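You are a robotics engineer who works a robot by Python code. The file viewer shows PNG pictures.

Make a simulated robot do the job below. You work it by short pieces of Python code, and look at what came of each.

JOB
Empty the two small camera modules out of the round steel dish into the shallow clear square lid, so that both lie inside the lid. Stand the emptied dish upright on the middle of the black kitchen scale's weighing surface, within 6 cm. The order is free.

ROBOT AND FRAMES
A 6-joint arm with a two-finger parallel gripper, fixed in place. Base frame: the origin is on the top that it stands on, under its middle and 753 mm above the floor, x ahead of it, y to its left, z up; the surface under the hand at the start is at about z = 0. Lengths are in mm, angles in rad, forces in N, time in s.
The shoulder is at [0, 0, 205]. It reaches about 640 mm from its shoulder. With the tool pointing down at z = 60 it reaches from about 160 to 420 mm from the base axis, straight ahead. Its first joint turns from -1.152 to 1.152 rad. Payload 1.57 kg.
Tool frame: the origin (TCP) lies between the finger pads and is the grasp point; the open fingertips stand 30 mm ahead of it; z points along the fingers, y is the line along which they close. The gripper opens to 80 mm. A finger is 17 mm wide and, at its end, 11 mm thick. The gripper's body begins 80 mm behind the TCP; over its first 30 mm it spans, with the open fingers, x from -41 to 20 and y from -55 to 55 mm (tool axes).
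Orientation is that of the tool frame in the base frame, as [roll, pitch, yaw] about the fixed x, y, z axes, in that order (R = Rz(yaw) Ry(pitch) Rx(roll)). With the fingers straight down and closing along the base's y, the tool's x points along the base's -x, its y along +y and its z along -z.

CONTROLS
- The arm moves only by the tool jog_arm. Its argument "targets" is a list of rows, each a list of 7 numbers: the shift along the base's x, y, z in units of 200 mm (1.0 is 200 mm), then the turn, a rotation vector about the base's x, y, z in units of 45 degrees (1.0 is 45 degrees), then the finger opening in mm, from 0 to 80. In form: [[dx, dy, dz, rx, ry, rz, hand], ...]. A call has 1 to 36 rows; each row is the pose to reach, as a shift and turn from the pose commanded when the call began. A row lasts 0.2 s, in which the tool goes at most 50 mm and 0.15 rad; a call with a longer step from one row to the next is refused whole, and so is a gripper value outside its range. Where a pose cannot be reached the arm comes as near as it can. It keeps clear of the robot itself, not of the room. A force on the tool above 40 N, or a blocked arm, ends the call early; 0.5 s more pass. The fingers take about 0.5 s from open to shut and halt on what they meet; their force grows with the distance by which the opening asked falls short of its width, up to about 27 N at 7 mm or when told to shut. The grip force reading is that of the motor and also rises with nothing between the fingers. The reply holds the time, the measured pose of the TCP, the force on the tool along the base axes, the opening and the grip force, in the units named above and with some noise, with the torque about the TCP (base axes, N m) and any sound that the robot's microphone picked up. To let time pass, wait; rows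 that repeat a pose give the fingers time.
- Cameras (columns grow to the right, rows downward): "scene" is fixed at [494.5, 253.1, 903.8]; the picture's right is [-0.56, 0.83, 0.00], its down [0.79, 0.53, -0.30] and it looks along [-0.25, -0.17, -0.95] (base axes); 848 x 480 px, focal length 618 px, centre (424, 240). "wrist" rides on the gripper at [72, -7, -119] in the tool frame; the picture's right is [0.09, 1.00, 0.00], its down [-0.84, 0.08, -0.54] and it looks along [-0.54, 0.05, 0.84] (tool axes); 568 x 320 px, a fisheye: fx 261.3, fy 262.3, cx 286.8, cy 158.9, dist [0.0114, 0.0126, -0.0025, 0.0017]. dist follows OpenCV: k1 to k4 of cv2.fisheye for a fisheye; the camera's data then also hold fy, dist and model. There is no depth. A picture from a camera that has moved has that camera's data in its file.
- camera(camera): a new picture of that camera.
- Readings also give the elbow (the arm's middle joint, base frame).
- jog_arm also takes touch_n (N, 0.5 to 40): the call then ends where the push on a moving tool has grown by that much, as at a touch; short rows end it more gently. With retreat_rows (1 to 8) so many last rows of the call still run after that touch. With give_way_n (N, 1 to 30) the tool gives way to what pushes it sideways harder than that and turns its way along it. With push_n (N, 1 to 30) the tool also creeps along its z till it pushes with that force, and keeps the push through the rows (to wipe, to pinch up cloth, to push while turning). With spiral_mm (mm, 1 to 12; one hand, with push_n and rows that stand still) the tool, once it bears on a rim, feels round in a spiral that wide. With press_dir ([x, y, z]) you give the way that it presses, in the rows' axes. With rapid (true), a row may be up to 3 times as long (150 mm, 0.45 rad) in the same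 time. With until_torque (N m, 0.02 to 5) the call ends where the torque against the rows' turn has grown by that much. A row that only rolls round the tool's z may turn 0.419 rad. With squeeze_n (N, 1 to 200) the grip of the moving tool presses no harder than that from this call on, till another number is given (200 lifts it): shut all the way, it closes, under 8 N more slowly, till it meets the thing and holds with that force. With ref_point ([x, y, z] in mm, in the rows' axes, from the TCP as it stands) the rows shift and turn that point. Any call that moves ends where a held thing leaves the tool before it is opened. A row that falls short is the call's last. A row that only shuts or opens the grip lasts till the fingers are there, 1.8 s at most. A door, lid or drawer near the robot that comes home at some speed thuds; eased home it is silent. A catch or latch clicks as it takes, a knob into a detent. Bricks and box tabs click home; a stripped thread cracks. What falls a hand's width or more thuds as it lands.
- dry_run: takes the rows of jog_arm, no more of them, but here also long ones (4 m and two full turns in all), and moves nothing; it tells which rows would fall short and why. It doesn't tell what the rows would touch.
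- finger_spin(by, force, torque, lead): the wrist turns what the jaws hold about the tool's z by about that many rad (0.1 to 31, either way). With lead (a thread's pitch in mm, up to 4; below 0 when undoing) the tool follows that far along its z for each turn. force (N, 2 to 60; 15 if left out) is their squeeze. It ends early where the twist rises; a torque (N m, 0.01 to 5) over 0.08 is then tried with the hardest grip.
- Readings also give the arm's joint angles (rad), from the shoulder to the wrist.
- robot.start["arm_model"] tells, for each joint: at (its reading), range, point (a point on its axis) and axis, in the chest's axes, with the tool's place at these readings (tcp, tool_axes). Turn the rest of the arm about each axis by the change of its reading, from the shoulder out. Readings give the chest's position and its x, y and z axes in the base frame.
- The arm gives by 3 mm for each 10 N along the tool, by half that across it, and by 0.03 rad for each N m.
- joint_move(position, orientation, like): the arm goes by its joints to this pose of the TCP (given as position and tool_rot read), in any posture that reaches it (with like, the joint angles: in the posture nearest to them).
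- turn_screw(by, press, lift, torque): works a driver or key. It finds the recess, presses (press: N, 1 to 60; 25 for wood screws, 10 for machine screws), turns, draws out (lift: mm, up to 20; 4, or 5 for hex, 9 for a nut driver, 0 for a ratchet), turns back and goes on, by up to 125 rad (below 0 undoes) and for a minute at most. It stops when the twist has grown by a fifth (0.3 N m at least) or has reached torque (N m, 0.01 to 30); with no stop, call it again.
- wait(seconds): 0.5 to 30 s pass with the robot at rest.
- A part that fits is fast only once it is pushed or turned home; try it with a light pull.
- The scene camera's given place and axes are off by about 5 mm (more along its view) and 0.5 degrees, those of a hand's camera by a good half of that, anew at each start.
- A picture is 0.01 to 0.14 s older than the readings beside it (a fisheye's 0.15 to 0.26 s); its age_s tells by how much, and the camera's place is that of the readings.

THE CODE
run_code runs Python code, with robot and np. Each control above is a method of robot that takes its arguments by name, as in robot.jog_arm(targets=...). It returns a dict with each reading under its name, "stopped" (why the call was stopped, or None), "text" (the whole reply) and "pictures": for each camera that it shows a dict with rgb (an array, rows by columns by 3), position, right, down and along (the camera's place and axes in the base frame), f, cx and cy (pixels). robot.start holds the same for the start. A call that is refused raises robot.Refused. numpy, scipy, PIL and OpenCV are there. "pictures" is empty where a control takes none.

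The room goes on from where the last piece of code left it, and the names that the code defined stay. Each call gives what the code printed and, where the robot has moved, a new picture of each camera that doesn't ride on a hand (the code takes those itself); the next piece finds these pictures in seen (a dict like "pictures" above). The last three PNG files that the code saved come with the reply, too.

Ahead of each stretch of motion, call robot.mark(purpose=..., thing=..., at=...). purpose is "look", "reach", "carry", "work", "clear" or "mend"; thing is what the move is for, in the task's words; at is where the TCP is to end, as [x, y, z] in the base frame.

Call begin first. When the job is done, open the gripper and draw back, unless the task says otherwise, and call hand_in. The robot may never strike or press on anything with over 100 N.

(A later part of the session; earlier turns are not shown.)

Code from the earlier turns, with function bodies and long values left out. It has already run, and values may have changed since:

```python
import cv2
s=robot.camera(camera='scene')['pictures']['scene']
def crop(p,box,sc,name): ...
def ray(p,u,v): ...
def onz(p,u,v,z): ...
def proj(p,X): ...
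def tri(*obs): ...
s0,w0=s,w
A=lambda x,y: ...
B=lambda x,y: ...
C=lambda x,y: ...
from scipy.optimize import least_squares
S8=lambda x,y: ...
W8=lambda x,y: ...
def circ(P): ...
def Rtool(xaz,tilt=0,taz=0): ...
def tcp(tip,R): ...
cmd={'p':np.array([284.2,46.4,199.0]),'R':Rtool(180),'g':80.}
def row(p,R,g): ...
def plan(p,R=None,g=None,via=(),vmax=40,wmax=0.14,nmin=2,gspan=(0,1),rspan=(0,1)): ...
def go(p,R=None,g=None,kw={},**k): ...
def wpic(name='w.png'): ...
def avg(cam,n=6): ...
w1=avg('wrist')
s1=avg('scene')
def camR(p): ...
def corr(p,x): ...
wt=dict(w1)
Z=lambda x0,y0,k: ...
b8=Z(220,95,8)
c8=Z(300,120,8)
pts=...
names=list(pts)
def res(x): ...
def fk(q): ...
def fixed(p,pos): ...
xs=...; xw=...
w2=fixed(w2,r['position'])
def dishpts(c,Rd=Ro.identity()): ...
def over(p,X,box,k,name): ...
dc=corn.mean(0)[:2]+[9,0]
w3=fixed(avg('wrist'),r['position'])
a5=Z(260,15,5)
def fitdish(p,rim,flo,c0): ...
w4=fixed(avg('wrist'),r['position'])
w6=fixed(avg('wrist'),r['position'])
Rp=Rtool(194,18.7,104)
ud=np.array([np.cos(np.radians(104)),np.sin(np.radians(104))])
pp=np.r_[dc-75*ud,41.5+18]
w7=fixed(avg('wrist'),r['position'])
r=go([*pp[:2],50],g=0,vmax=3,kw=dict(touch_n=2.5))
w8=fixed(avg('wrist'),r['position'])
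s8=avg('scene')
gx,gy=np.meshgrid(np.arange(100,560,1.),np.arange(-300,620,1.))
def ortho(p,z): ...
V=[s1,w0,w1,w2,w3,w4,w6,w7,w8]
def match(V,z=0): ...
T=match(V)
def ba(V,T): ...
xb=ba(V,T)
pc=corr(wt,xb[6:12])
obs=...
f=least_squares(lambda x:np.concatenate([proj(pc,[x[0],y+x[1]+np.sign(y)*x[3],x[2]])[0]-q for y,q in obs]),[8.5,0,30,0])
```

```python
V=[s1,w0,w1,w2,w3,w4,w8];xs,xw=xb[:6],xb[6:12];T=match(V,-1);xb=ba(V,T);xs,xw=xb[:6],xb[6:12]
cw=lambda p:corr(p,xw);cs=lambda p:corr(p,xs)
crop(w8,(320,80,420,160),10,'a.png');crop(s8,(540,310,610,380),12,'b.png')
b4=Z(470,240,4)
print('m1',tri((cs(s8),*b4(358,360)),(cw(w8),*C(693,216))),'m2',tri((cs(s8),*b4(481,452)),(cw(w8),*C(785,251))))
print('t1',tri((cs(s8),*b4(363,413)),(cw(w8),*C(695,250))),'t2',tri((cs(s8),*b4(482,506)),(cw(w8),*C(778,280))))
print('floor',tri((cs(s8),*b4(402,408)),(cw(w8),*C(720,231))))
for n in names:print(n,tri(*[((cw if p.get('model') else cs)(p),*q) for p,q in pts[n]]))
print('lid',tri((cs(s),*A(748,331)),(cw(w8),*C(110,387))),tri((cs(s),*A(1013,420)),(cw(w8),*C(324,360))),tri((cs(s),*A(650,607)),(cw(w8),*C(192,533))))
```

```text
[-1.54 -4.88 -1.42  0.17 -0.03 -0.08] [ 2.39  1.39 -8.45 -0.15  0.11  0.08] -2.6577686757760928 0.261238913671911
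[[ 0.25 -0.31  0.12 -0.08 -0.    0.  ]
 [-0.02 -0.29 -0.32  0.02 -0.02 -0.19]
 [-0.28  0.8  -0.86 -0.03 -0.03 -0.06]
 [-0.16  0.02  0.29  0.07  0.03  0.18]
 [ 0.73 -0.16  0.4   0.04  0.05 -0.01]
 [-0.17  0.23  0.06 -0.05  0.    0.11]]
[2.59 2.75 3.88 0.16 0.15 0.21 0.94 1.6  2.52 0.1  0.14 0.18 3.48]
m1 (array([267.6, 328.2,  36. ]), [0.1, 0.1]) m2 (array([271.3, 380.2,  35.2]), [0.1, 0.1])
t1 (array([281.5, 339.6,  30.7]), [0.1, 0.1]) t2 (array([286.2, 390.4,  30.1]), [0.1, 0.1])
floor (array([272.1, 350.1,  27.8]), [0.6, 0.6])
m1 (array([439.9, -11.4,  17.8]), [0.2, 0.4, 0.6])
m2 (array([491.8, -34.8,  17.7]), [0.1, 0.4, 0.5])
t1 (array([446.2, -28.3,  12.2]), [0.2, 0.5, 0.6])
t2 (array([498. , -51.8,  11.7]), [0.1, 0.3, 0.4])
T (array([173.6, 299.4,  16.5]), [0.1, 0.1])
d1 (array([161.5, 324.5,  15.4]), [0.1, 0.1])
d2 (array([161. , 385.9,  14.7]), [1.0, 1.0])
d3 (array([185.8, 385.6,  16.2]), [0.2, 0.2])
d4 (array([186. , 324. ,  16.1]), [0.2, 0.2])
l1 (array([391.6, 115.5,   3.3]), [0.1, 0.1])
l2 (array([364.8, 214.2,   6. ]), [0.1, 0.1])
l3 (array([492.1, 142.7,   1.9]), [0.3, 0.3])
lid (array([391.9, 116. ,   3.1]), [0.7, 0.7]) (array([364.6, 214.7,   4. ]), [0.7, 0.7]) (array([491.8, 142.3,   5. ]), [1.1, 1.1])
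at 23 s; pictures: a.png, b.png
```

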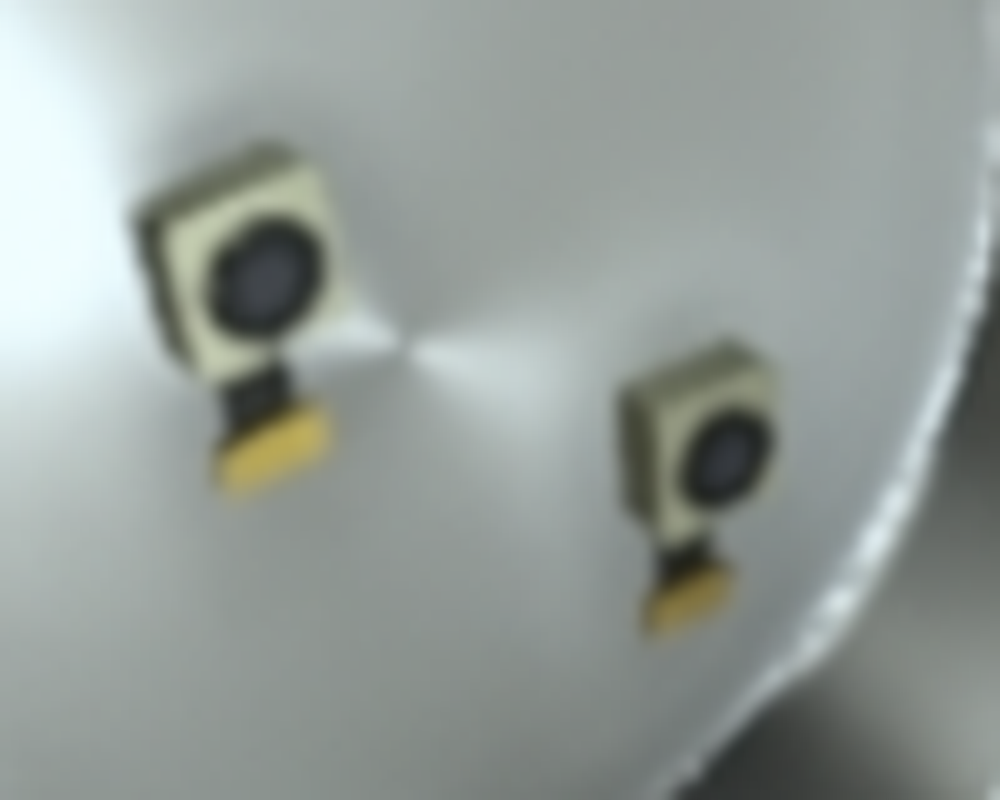

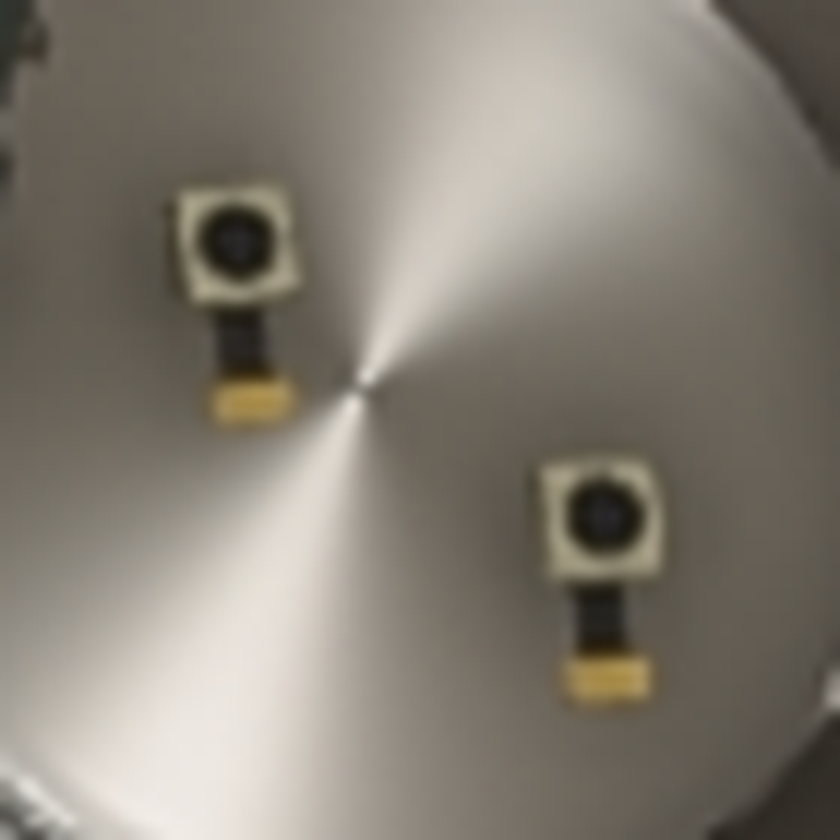

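```python
cmd['R']=Rp;cmd['p'][:2]=pp[:2]
up=cmd['p']-44*Rp.as_matrix()[:,2]
robot.mark(purpose='clear',thing='round steel dish',at=list(up))
r=go(cmd['p']+[0,0,-0.5],g=24,nmin=1)
assert r['finger_gap']>20
r=go(up,g=24,vmax=18)
assert not r['stopped']
R1=Rtool(219,12,39)
robot.mark(purpose='reach',thing='first camera module',at=list(tcp((268,328.5,30.5),R1)))
hv=tcp((264.5,325.8,50),R1)
r=go(hv,R1,g=24,via=[[*(up[:2]+[-8,20]),112],[*(hv[:2]+[3,-8]),108]],vmax=20)
w9=fixed(avg('wrist'),r['position']);crop(w9,(0,0,568,320),2,'w.png');crop(w9,(230,60,370,170),8,'a.png')
```

```text
clock: 23.5
position: [293.6, 280.7, 60.4]
tool_rot: [2.814, 0.002, -2.896]
wrist_force: [0.0, -0.5, -0.4]
ft_torque: [0.02, 0.0, 0.03]
finger_gap: 23.6
gripper_force: 0.2
joint angles: [-0.707, 0.901, 0.0, 1.061, 0.337, 1.051, 0.312]
elbow: [144.8, 126.5, 328.6]
joints allow a turn about the tool's z of: [2.618, -3.316]
chest position: [-0.1, 0.0, 204.7]
chest axes: [[1.0, 0.0, 0.0], [0.0, 1.0, 0.0], [0.0, 0.0, 1.0]]
aim [292.46 281.53  59.6 ] rot err [ 0.1  -0.09  0.07]
clock: 24.8
position: [296.8, 267.4, 103.3]
tool_rot: [2.816, 0.003, -2.899]
wrist_force: [0.1, 0.2, 0.3]
ft_torque: [0.03, 0.02, 0.0]
finger_gap: 23.6
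gripper_force: 0.0
joint angles: [-0.675, 0.806, 0.0, 1.026, 0.319, 1.183, 0.328]
elbow: [139.2, 114.4, 345.8]
joints allow a turn about the tool's z of: [2.618, -3.316]
chest position: [-0.1, 0.0, 204.7]
chest axes: [[1.0, 0.0, 0.0], [0.0, 1.0, 0.0], [0.0, 0.0, 1.0]]
aim [295.87 267.84 101.78] rot err [-0.   -0.18 -0.1 ]
clock: 26.3
position: [261.2, 322.7, 80.6]
tool_rot: [-3.14, 0.21, -2.459]
wrist_force: [-0.5, -0.9, -0.3]
ft_torque: [0.02, 0.02, 0.0]
finger_gap: 23.6
gripper_force: 0.1
joint angles: [-1.026, 0.817, 0.0, 1.173, -0.087, 0.958, 0.386]
elbow: [94.8, 155.1, 344.6]
joints allow a turn about the tool's z of: [2.618, -3.316]
chest position: [-0.1, 0.0, 204.7]
chest axes: [[1.0, 0.0, 0.0], [0.0, 1.0, 0.0], [0.0, 0.0, 1.0]]
aim [259.65 321.87  79.34] rot err [-0.05 -0.08  0.09]
at 26 s; pictures: scene, w.png, a.png
```

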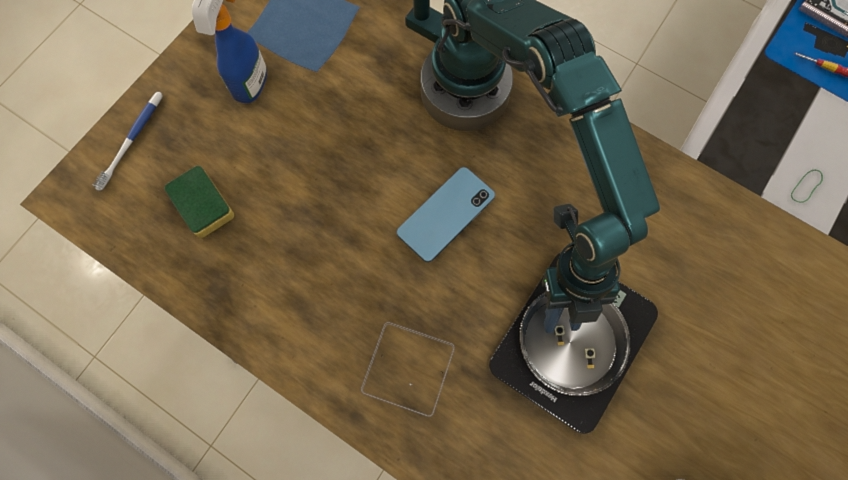

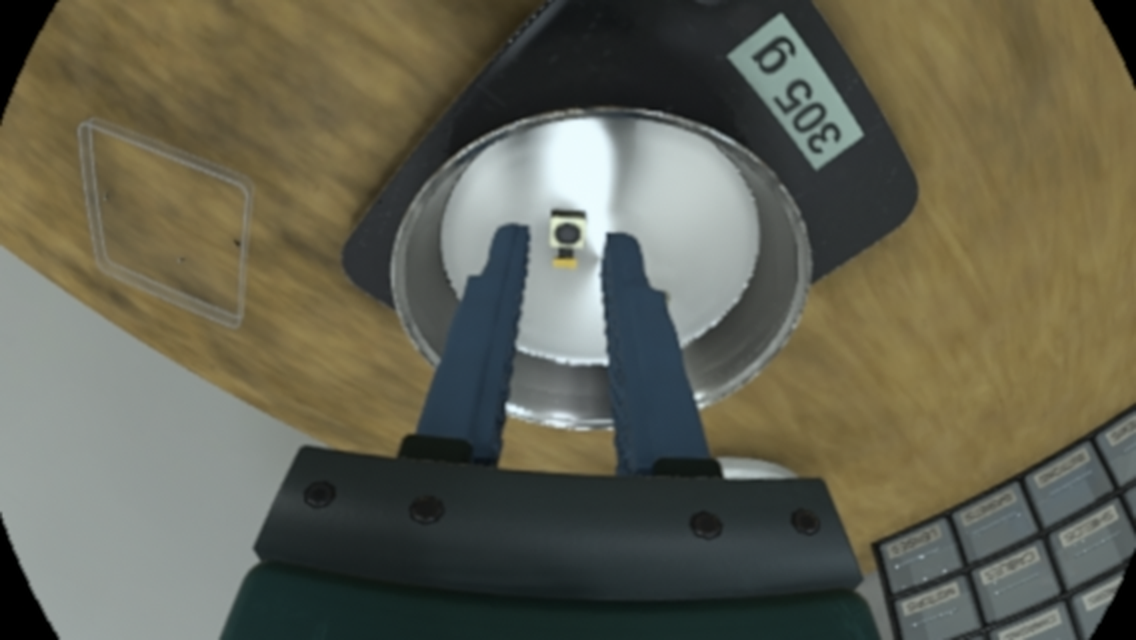

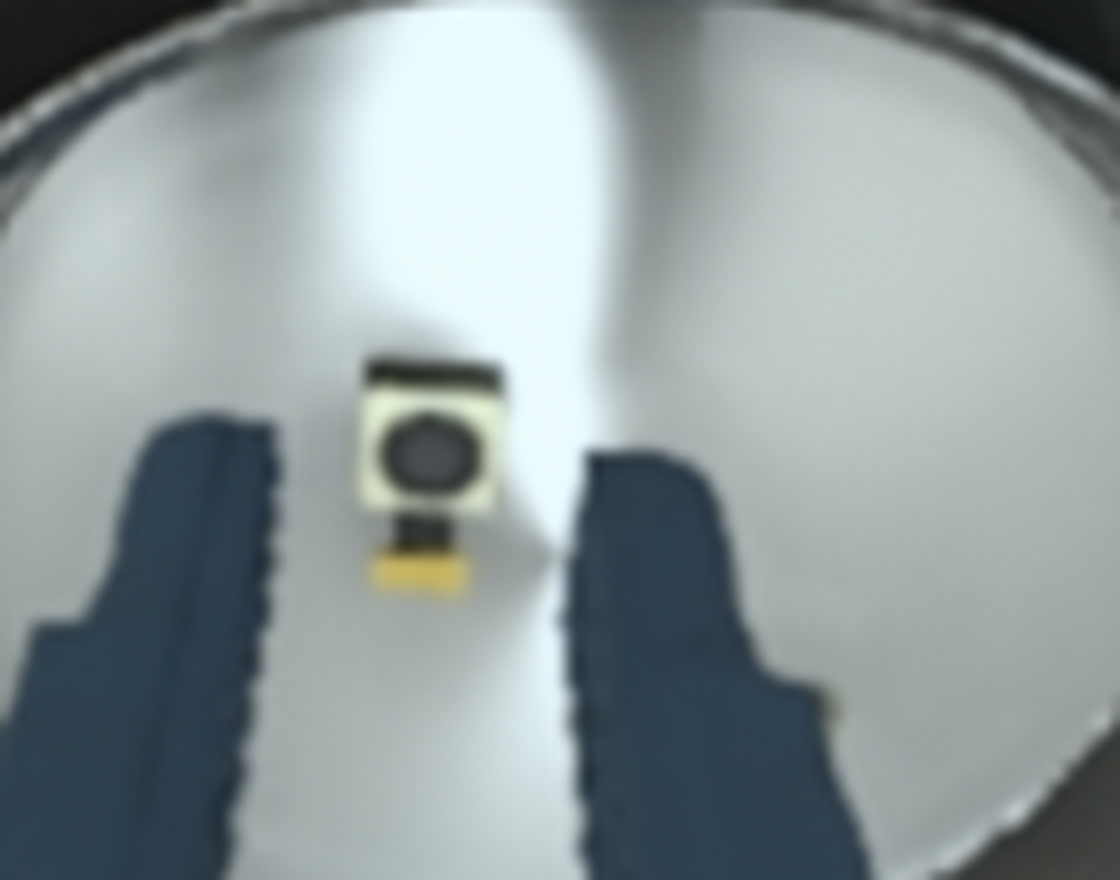

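```python
a8=Z(230,60,8);s9=avg('scene')
m1,e=tri((cs(s8),*b4(358,360)),(cw(w8),*C(693,216)),(cw(w9),*a8(431,455)));print(m1,e,onz(cw(w9),*a8(431,455),m1[2]))
print(tri((cs(s8),*b4(402,408)),(cw(w8),*C(720,231)),(cw(w9),*a8(560,555))))
m1=onz(cw(w9),*a8(431,455),m1[2])
u1=np.array([np.cos(np.radians(39)),np.sin(np.radians(39))])
tg=tcp([*(m1[:2]+1.5*u1),28],R1)
robot.mark(purpose='reach',thing='first camera module',at=list(tg))
r=go(tg,g=24,via=[tg+[0,0,8]],vmax=3.5,kw=dict(touch_n=2.5))
w10=fixed(avg('wrist'),r['position']);crop(w10,(0,0,568,320),2,'w.png');crop(w10,(230,60,370,170),8,'a.png')
```

```text
[267.8 328.   36.8] [0.1, 0.5, 0.4] [268.29 328.17  36.8 ]
(array([272.3, 349.8,  28.2]), [0.8, 0.4, 0.4])
clock: 28.5
position: [265.8, 324.1, 63.5]
tool_rot: [-3.141, 0.21, -2.46]
wrist_force: [0.3, -0.3, 0.7]
ft_torque: [0.0, 0.04, 0.01]
finger_gap: 23.6
gripper_force: 0.1
joint angles: [-1.018, 0.869, 0.0, 1.157, -0.086, 0.918, 0.38]
elbow: [98.1, 161.2, 333.6]
joints allow a turn about the tool's z of: [2.618, -3.316]
chest position: [-0.1, 0.0, 204.7]
chest axes: [[1.0, 0.0, 0.0], [0.0, 1.0, 0.0], [0.0, 0.0, 1.0]]
stopped in row 8: the force on the tool changed by as much as was asked; the commanded pose now lies on the row's line, as far along as the tool got
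aim [264.61 325.19  57.34] rot err [-0.01 -0.05  0.05]
at 28 s; pictures: scene, w.png, a.png
```

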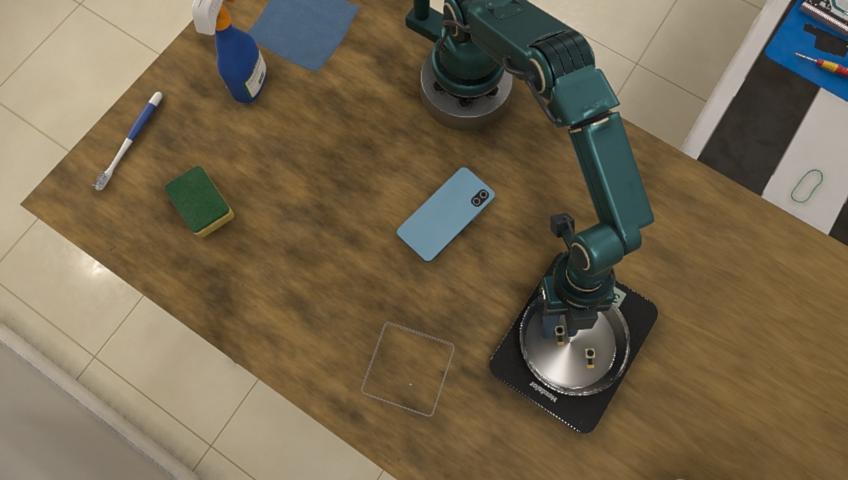

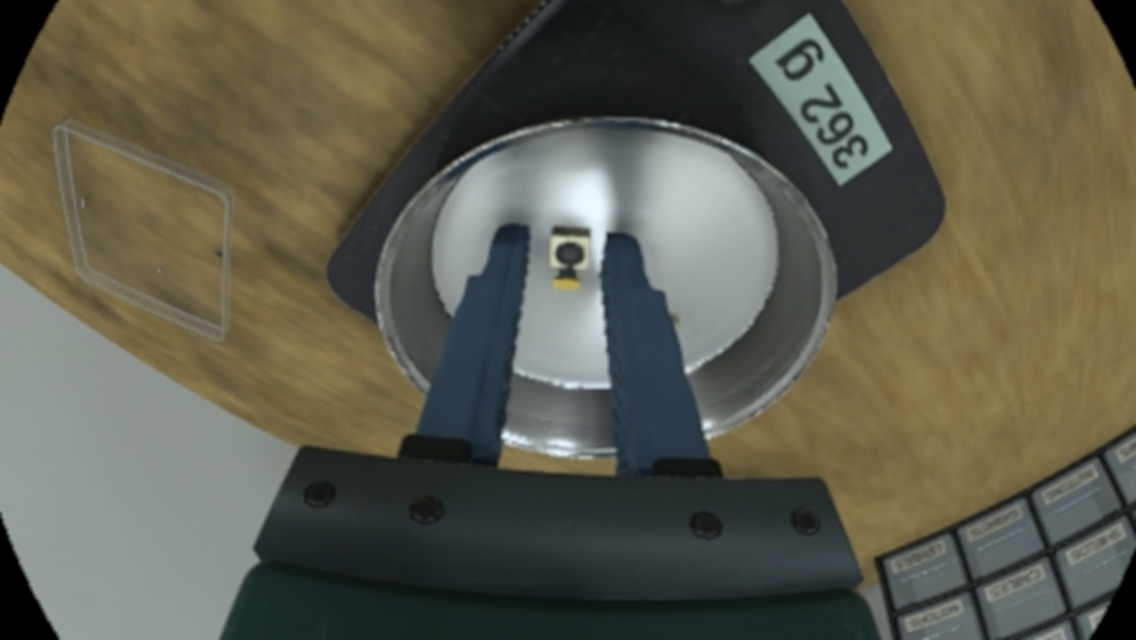

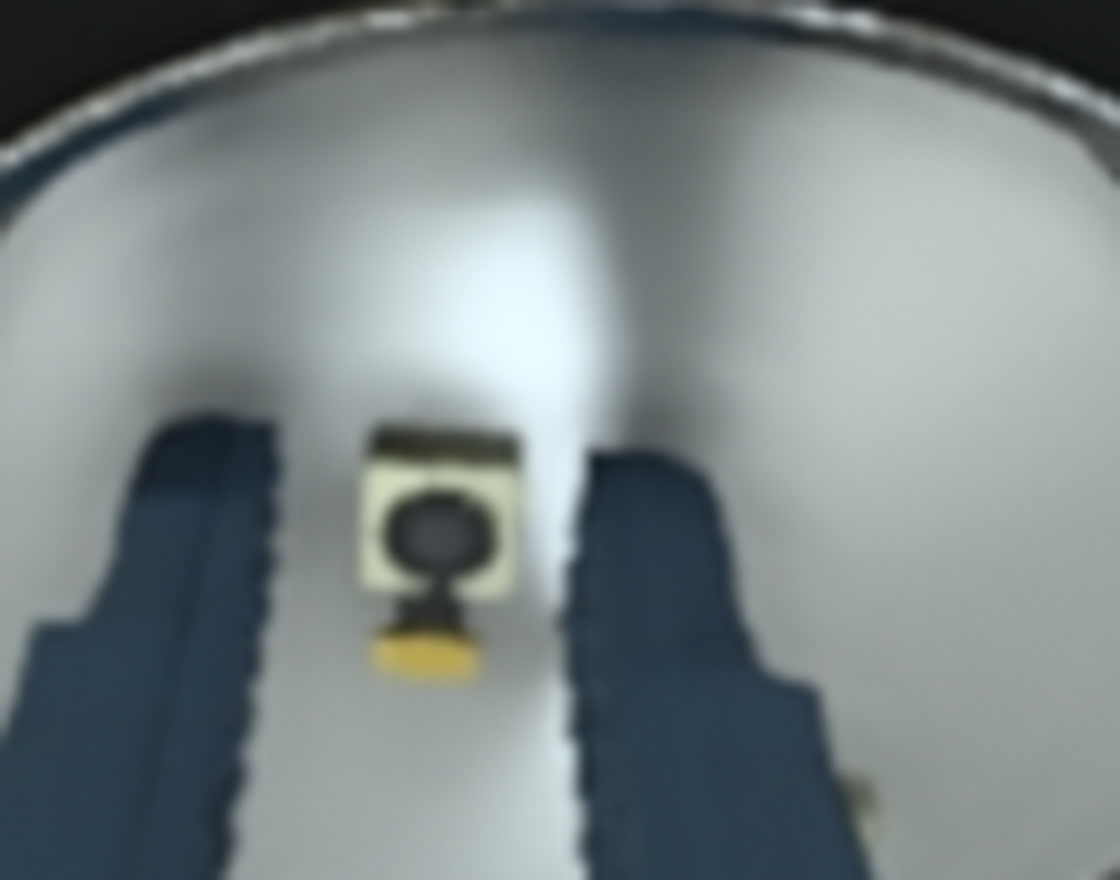

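```python
cmd['R']=R1
r=go(cmd['p'],g=0,nmin=1,kw=dict(squeeze_n=12))
w11=fixed(avg('wrist'),r['position']);crop(w11,(0,0,568,320),2,'w.png');crop(w11,(230,60,370,170),8,'a.png')
```

```text
clock: 30.1
position: [265.8, 324.0, 63.6]
tool_rot: [-3.141, 0.21, -2.46]
wrist_force: [0.1, -0.4, 0.2]
mean force: [0.06, 0.11, 0.16]
ft_torque: [-0.02, 0.01, -0.01]
finger_gap: 12.6
gripper_force: 9.5
joint angles: [-1.018, 0.869, 0.0, 1.159, -0.086, 0.918, 0.38]
elbow: [98.1, 161.2, 333.6]
joints allow a turn about the tool's z of: [2.618, -3.316]
chest position: [-0.1, 0.0, 204.7]
chest axes: [[1.0, 0.0, 0.0], [0.0, 1.0, 0.0], [0.0, 0.0, 1.0]]
aim [265.8 324.1  63.5] rot err [-0.01 -0.05  0.05]
at 30 s; pictures: scene, w.png, a.png
```

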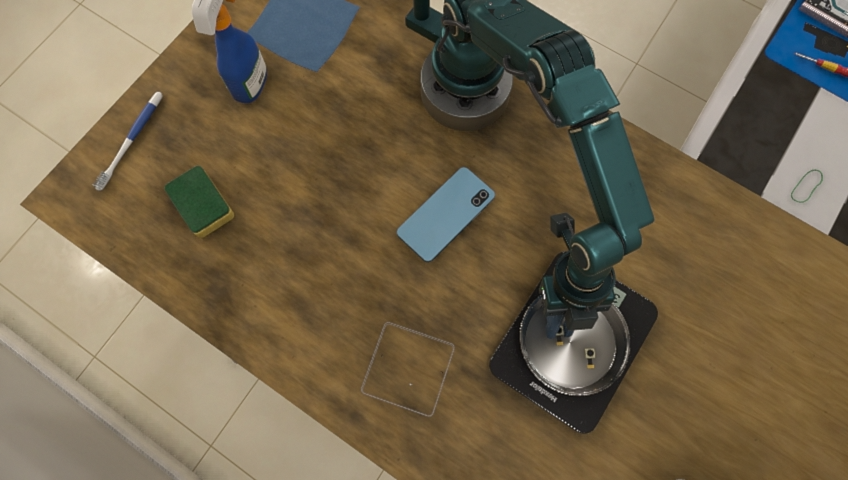

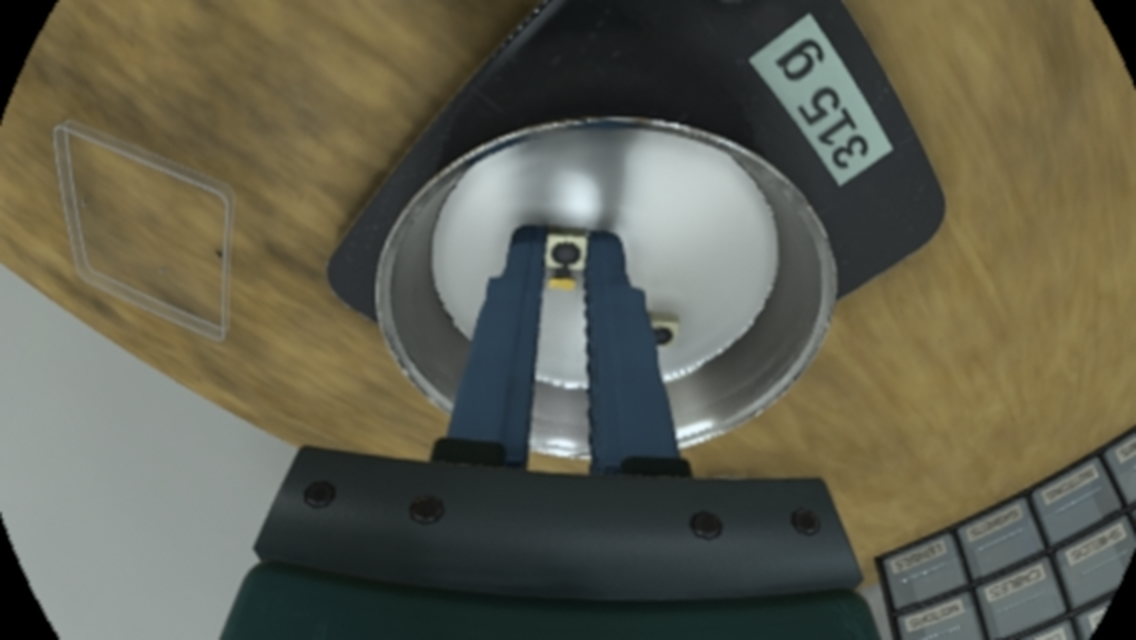

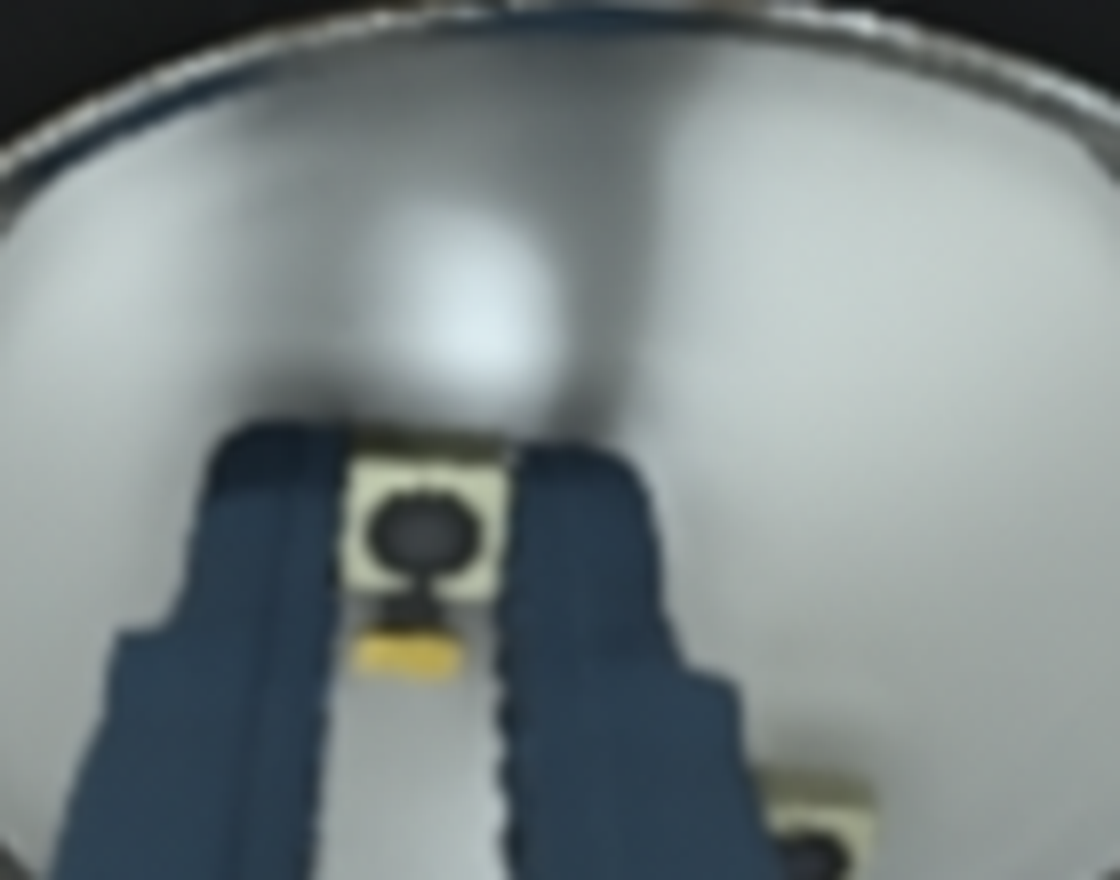

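```python
R1p=Rtool(200,12,20)
pl1=tcp((425,158,4),R1p);hv=pl1+[0,0,15]
robot.mark(purpose='carry',thing='first camera module',at=list(pl1))
p0=cmd['p'].copy();via=[p0+[-8,-8,75],p0+[0,-15,85],hv+[-15,10,55]]
rows,_,_=plan(hv,R1p,0,via=via,vmax=30);print(np.array(rows)[:,:3]*200);d=robot.dry_run(targets=rows)['text'];print(d)
if 'every row' in d:
    r=go(hv,R1p,0,via=via,vmax=30)
    w12=fixed(avg('wrist'),r['position']);crop(w12,(0,0,568,320),2,'w.png');crop(w12,(230,60,370,170),8,'a.png')
```

```text
[[  -1.03   -1.2    10.53]
 [  -1.76   -2.95   22.47]
 [  -1.49   -5.71   34.46]
 [   0.67  -10.16   45.24]
 [   5.61  -17.11   53.75]
 [  14.05  -27.22   59.24]
 [  26.31  -40.81   61.23]
 [  42.17  -57.7    59.64]
 [  60.79  -77.07   54.68]
 [  80.82  -97.59   46.86]
 [ 100.62 -117.62   36.89]
 [ 118.5  -135.47   25.64]
 [ 133.1  -149.79   13.98]
 [ 143.66 -159.85    2.8 ]
 [ 150.17 -165.73   -7.13]
 [ 153.34 -168.23  -15.16]]
every row is in reach
clock: 33.9
position: [417.8, 157.2, 47.7]
tool_rot: [3.141, 0.213, -2.791]
wrist_force: [-0.1, -0.7, 0.1]
ft_torque: [-0.02, -0.01, 0.0]
finger_gap: 12.5
gripper_force: 10.0
joint angles: [-0.457, 1.059, 0.0, 0.838, -0.024, 1.033, 0.115]
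elbow: [187.7, 92.9, 295.8]
joints allow a turn about the tool's z of: [2.793, -3.142]
chest position: [-0.1, 0.0, 204.7]
chest axes: [[1.0, 0.0, 0.0], [0.0, 1.0, 0.0], [0.0, 0.0, 1.0]]
aim [419.14 155.87  48.34] rot err [ 0.1  -0.18  0.09]
at 34 s; pictures: scene, w.png, a.png
```

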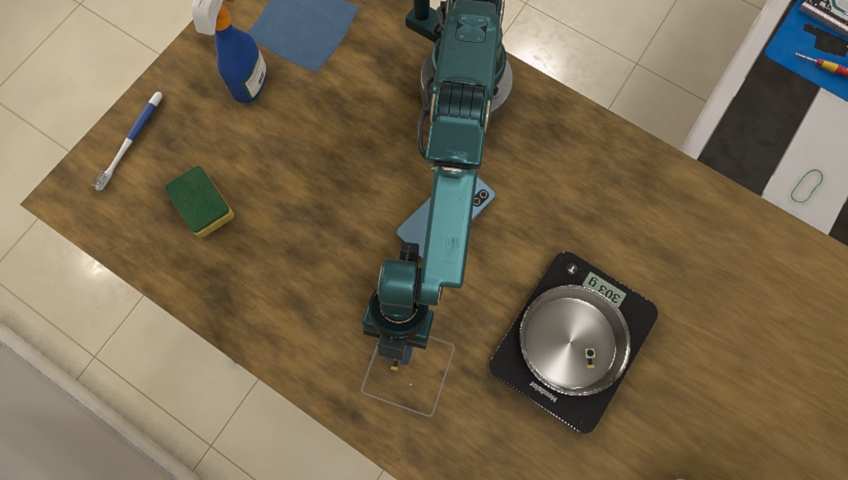

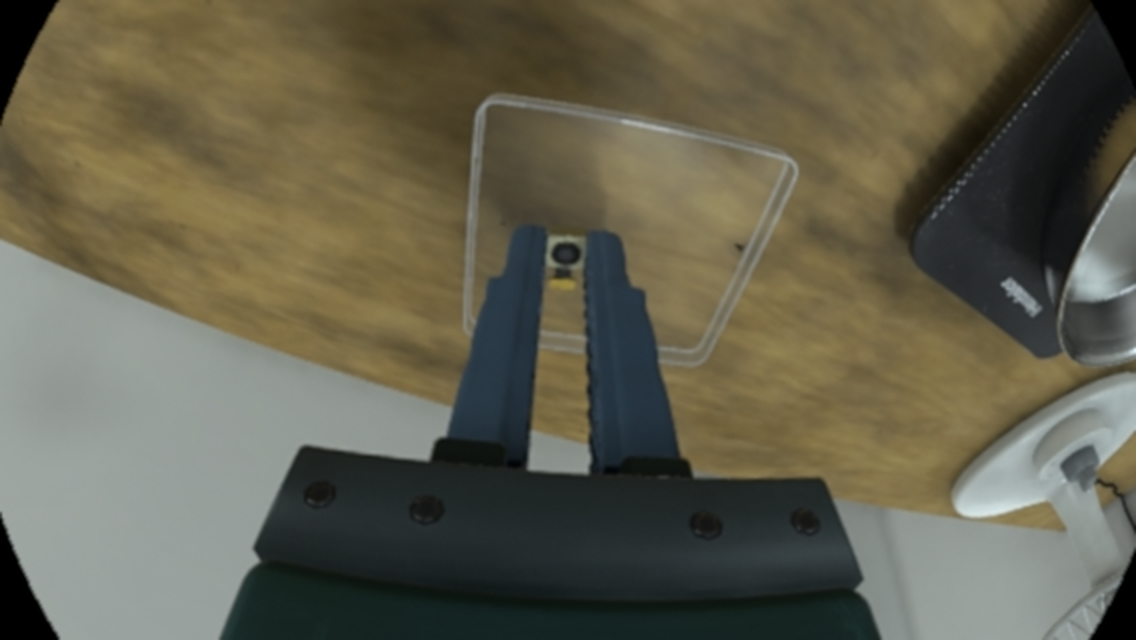

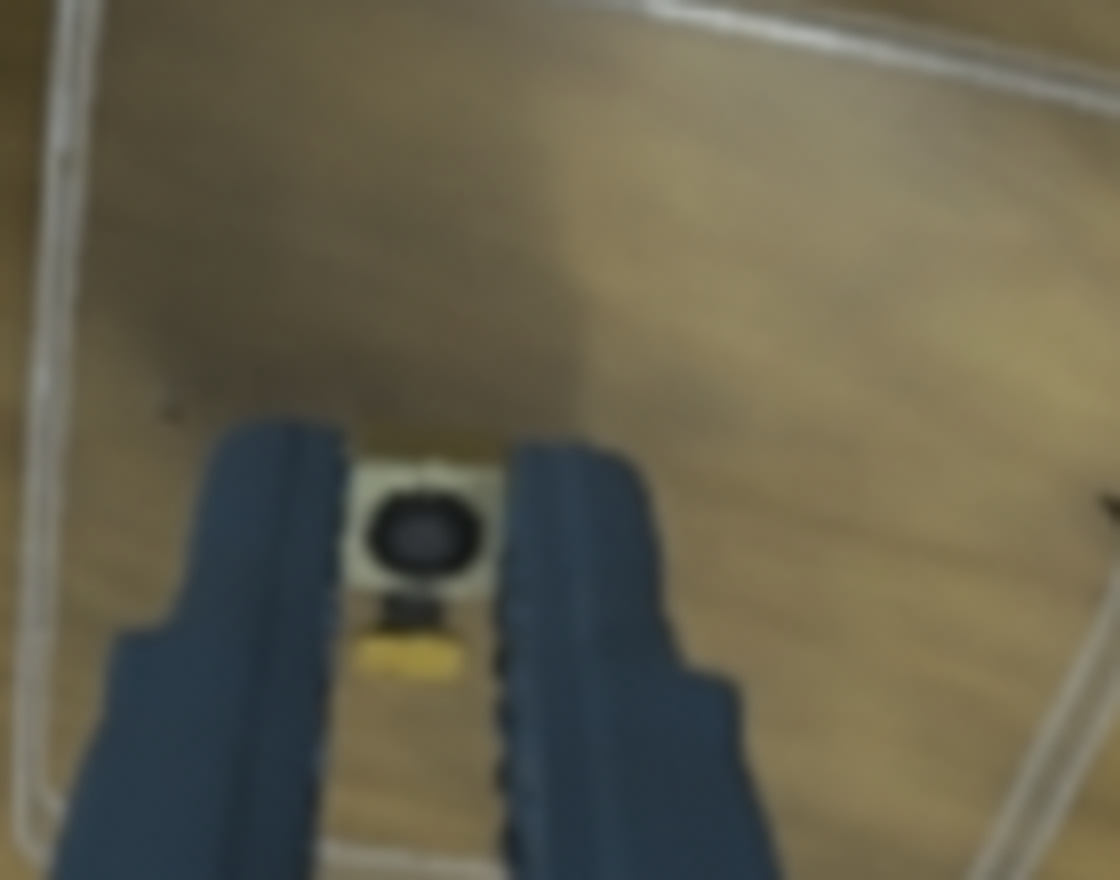

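```python
r=go(pl1+[0,0,-4],g=0,vmax=3,kw=dict(touch_n=2.5))
assert r['stopped'] and r['position'][2]<41
zl=r['position'][2];cmd['R']=R1p
robot.mark(purpose='clear',thing='first camera module',at=list(cmd['p']))
r=go(cmd['p'],g=24,nmin=1)
assert r['finger_gap']>20
R2=Rtool(214.5,16,34.5);u2=np.array([np.cos(np.radians(34.5)),np.sin(np.radians(34.5))])
hv=tcp((*(np.array([271.5,380.2])-3*u2),52),R2)
p0=cmd['p'].copy();via=[p0+[-8,-3,100],hv+[25,-60,55],hv+[-3,-6,35]]
rows,_,_=plan(hv,R2,24,via=via,vmax=36);print(np.array(rows)[:,:3]*200+p0);d=robot.dry_run(targets=rows)['text'];print(d)
if 'every row' in d:
    robot.mark(purpose='reach',thing='second camera module',at=list(tcp((273,381,34.5),R2)))
    r=go(hv,R2,24,via=via,vmax=36)
    w13=fixed(avg('wrist'),r['position']);crop(w13,(0,0,568,320),2,'w.png');crop(w13,(230,60,370,170),8,'a.png')
```

```text
clock: 36.0
position: [418.2, 157.9, 32.6]
tool_rot: [3.141, 0.213, -2.789]
wrist_force: [-0.3, 0.4, 1.2]
ft_torque: [-0.03, -0.04, 0.01]
finger_gap: 12.5
gripper_force: 10.0
joint angles: [-0.459, 1.084, 0.0, 0.866, -0.024, 0.983, 0.117]
elbow: [192.0, 93.0, 290.2]
joints allow a turn about the tool's z of: [2.793, -3.142]
chest position: [-0.1, 0.0, 204.7]
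chest axes: [[1.0, 0.0, 0.0], [0.0, 1.0, 0.0], [0.0, 0.0, 1.0]]
stopped in row 8: the force on the tool changed by as much as was asked; the commanded pose now lies on the row's line, as far along as the tool got
aim [419.14 155.87  29.34] rot err [ 0.1  -0.18  0.21]
clock: 36.6
position: [420.1, 156.6, 32.8]
tool_rot: [3.141, 0.213, -2.789]
wrist_force: [0.2, 0.3, 1.8]
mean force: [-0.13, 0.17, 0.59]
ft_torque: [-0.02, 0.01, 0.0]
finger_gap: 24.3
gripper_force: 0.0
joint angles: [-0.459, 1.091, 0.0, 0.85, -0.024, 0.99, 0.117]
elbow: [189.2, 93.4, 288.1]
joints allow a turn about the tool's z of: [2.793, -3.142]
chest position: [-0.1, 0.0, 204.7]
chest axes: [[1.0, 0.0, 0.0], [0.0, 1.0, 0.0], [0.0, 0.0, 1.0]]
aim [418.2 157.9  32.6] rot err [ 0.1  -0.18  0.21]
[[415.89 158.89  47.58]
 [410.19 164.07  64.4 ]
 [400.2  174.95  80.98]
 [385.84 191.96  95.67]
 [367.89 214.37 107.3 ]
 [347.8  240.47 115.25]
 [327.37 268.02 119.41]
 [308.35 294.67 120.05]
 [292.13 318.45 117.7 ]
 [279.53 338.   113.06]
 [270.76 352.76 106.87]
 [265.44 362.89  99.89]
 [262.83 369.1   92.8 ]
 [262.04 372.4   86.25]
 [262.21 373.82  80.84]]
every row is in reach
clock: 40.2
position: [263.6, 372.0, 81.0]
tool_rot: [-3.14, 0.28, -2.541]
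wrist_force: [-0.5, 0.0, -0.5]
ft_torque: [0.0, 0.01, -0.01]
finger_gap: 24.3
gripper_force: 0.1
joint angles: [-1.108, 1.004, 0.0, 0.829, -0.157, 1.068, 0.564]
elbow: [89.8, 181.7, 305.1]
joints allow a turn about the tool's z of: [2.443, -3.491]
chest position: [-0.1, 0.0, 204.7]
chest axes: [[1.0, 0.0, 0.0], [0.0, 1.0, 0.0], [0.0, 0.0, 1.0]]
aim [262.21 373.82  80.84] rot err [-0.05 -0.08 -0.11]
at 40 s; pictures: scene, w.png, a.png
```

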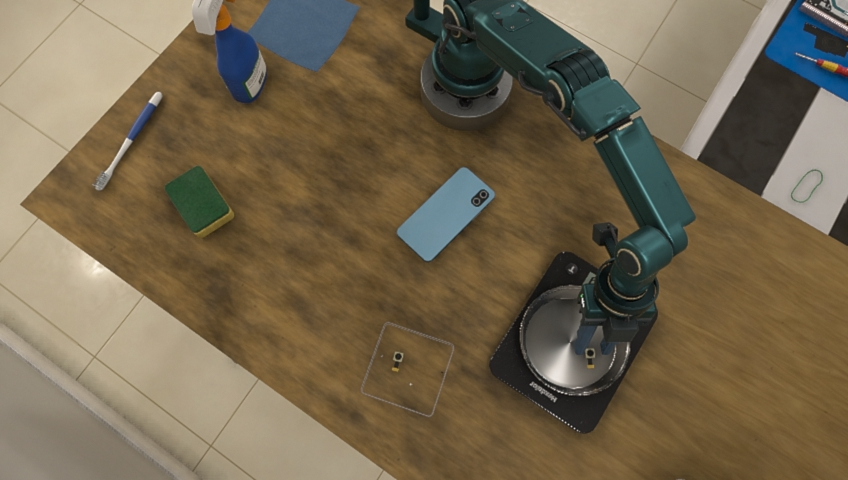

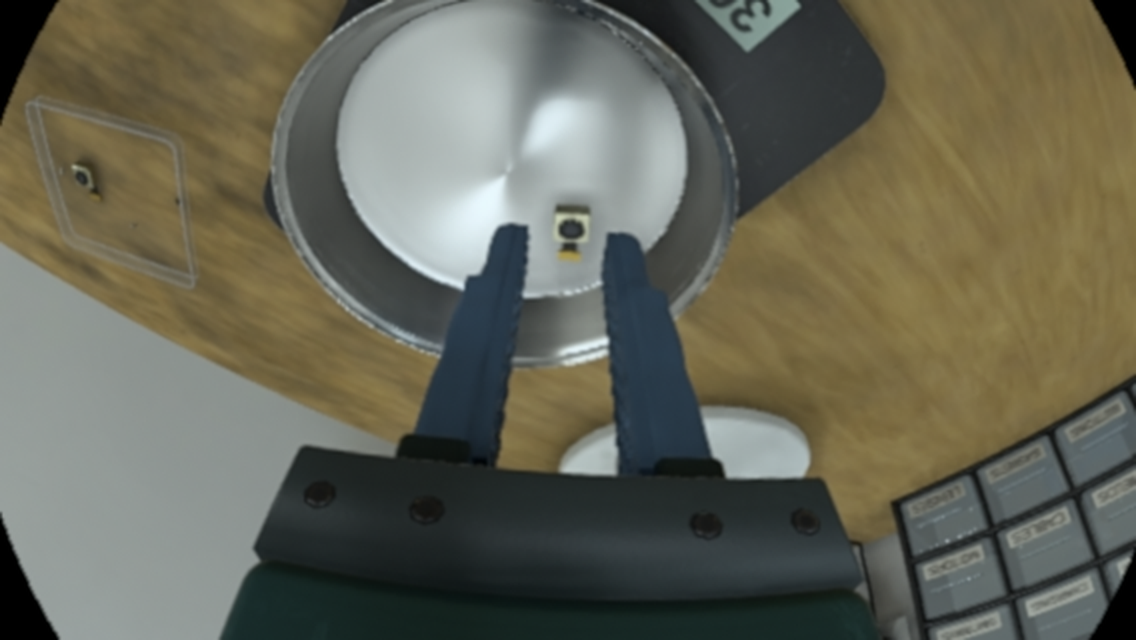

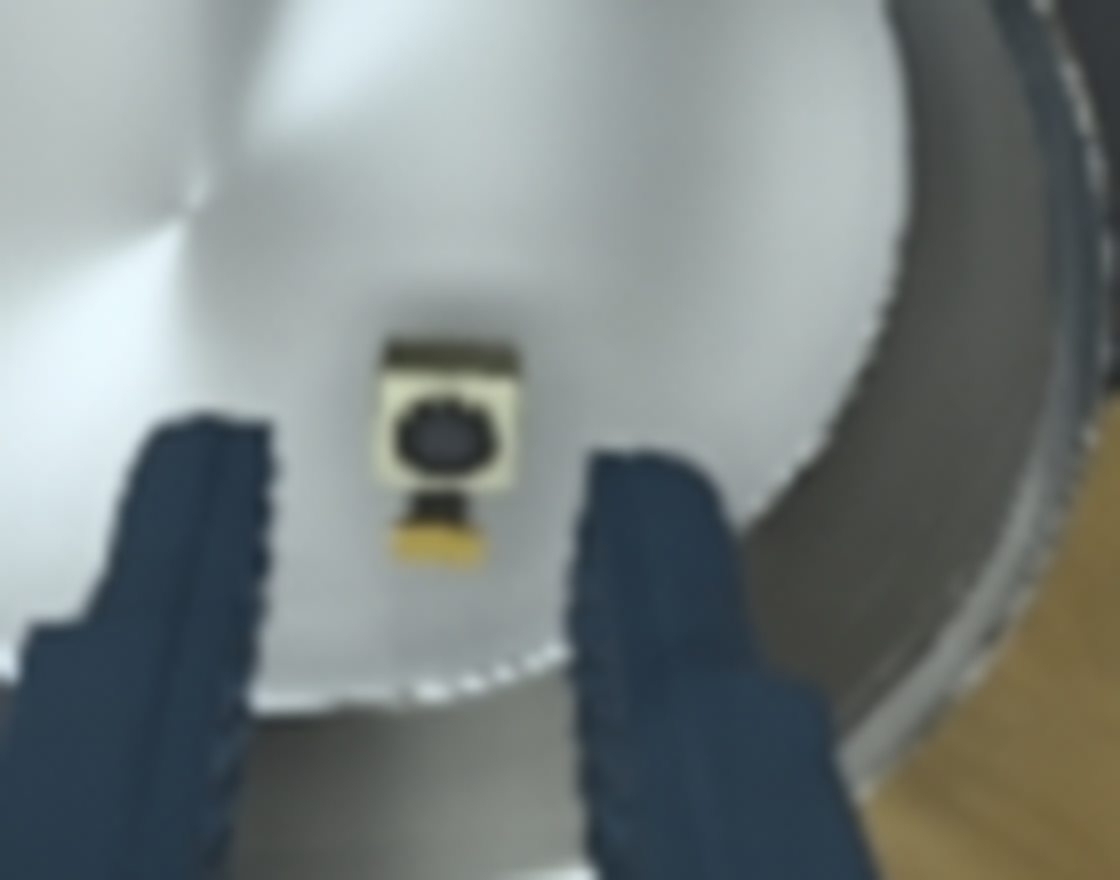

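```python
m2=onz(cw(w13),*a8(446,437),36.8);print(m2)
tg=tcp([*(m2[:2]+2*u2),30.5],R2);print(tg)
rows,_,_=plan(tg,g=24,via=[tg+[0,0,8]],vmax=3.5);d=robot.dry_run(targets=rows)['text'];print(d)
assert 'every row' in d
r=go(tg,g=24,via=[tg+[0,0,8]],vmax=3.5,kw=dict(touch_n=2.5))
if r['position'][2]<65.5:
    cmd['R']=R2
    r=go(cmd['p'],g=0,nmin=1,kw=dict(squeeze_n=12))
w14=fixed(avg('wrist'),r['position']);crop(w14,(0,0,568,320),2,'w.png');crop(w14,(230,60,370,170),8,'a.png')
```

```text
[271.98 378.9   36.8 ]
[266.81 375.35  59.34]
every row is in reach
clock: 42.5
position: [266.4, 374.4, 63.3]
tool_rot: [-3.14, 0.28, -2.541]
wrist_force: [-0.5, 0.4, -0.4]
ft_torque: [0.03, -0.03, 0.02]
finger_gap: 24.4
gripper_force: 0.1
joint angles: [-1.101, 1.058, 0.0, 0.805, -0.157, 1.037, 0.564]
elbow: [96.2, 187.3, 295.8]
joints allow a turn about the tool's z of: [2.443, -3.491]
chest position: [-0.1, 0.0, 204.7]
chest axes: [[1.0, 0.0, 0.0], [0.0, 1.0, 0.0], [0.0, 0.0, 1.0]]
stopped in row 9: the force on the tool changed by as much as was asked; the commanded pose now lies on the row's line, as far along as the tool got
aim [266.81 375.35  59.34] rot err [-0.05 -0.08 -0.11]
clock: 43.9
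position: [266.7, 374.0, 63.3]
tool_rot: [-3.14, 0.28, -2.541]
wrist_force: [0.6, -0.6, -0.1]
mean force: [0.04, 0.13, 0.19]
ft_torque: [0.01, 0.0, 0.01]
finger_gap: 12.2
gripper_force: 9.2
joint angles: [-1.1, 1.056, 0.0, 0.81, -0.157, 1.033, 0.562]
elbow: [94.2, 183.6, 294.6]
joints allow a turn about the tool's z of: [2.443, -3.491]
chest position: [-0.1, 0.0, 204.7]
chest axes: [[1.0, 0.0, 0.0], [0.0, 1.0, 0.0], [0.0, 0.0, 1.0]]
aim [266.4 374.4  63.3] rot err [-0.05 -0.08 -0.11]
at 44 s; pictures: scene, w.png, a.png
```

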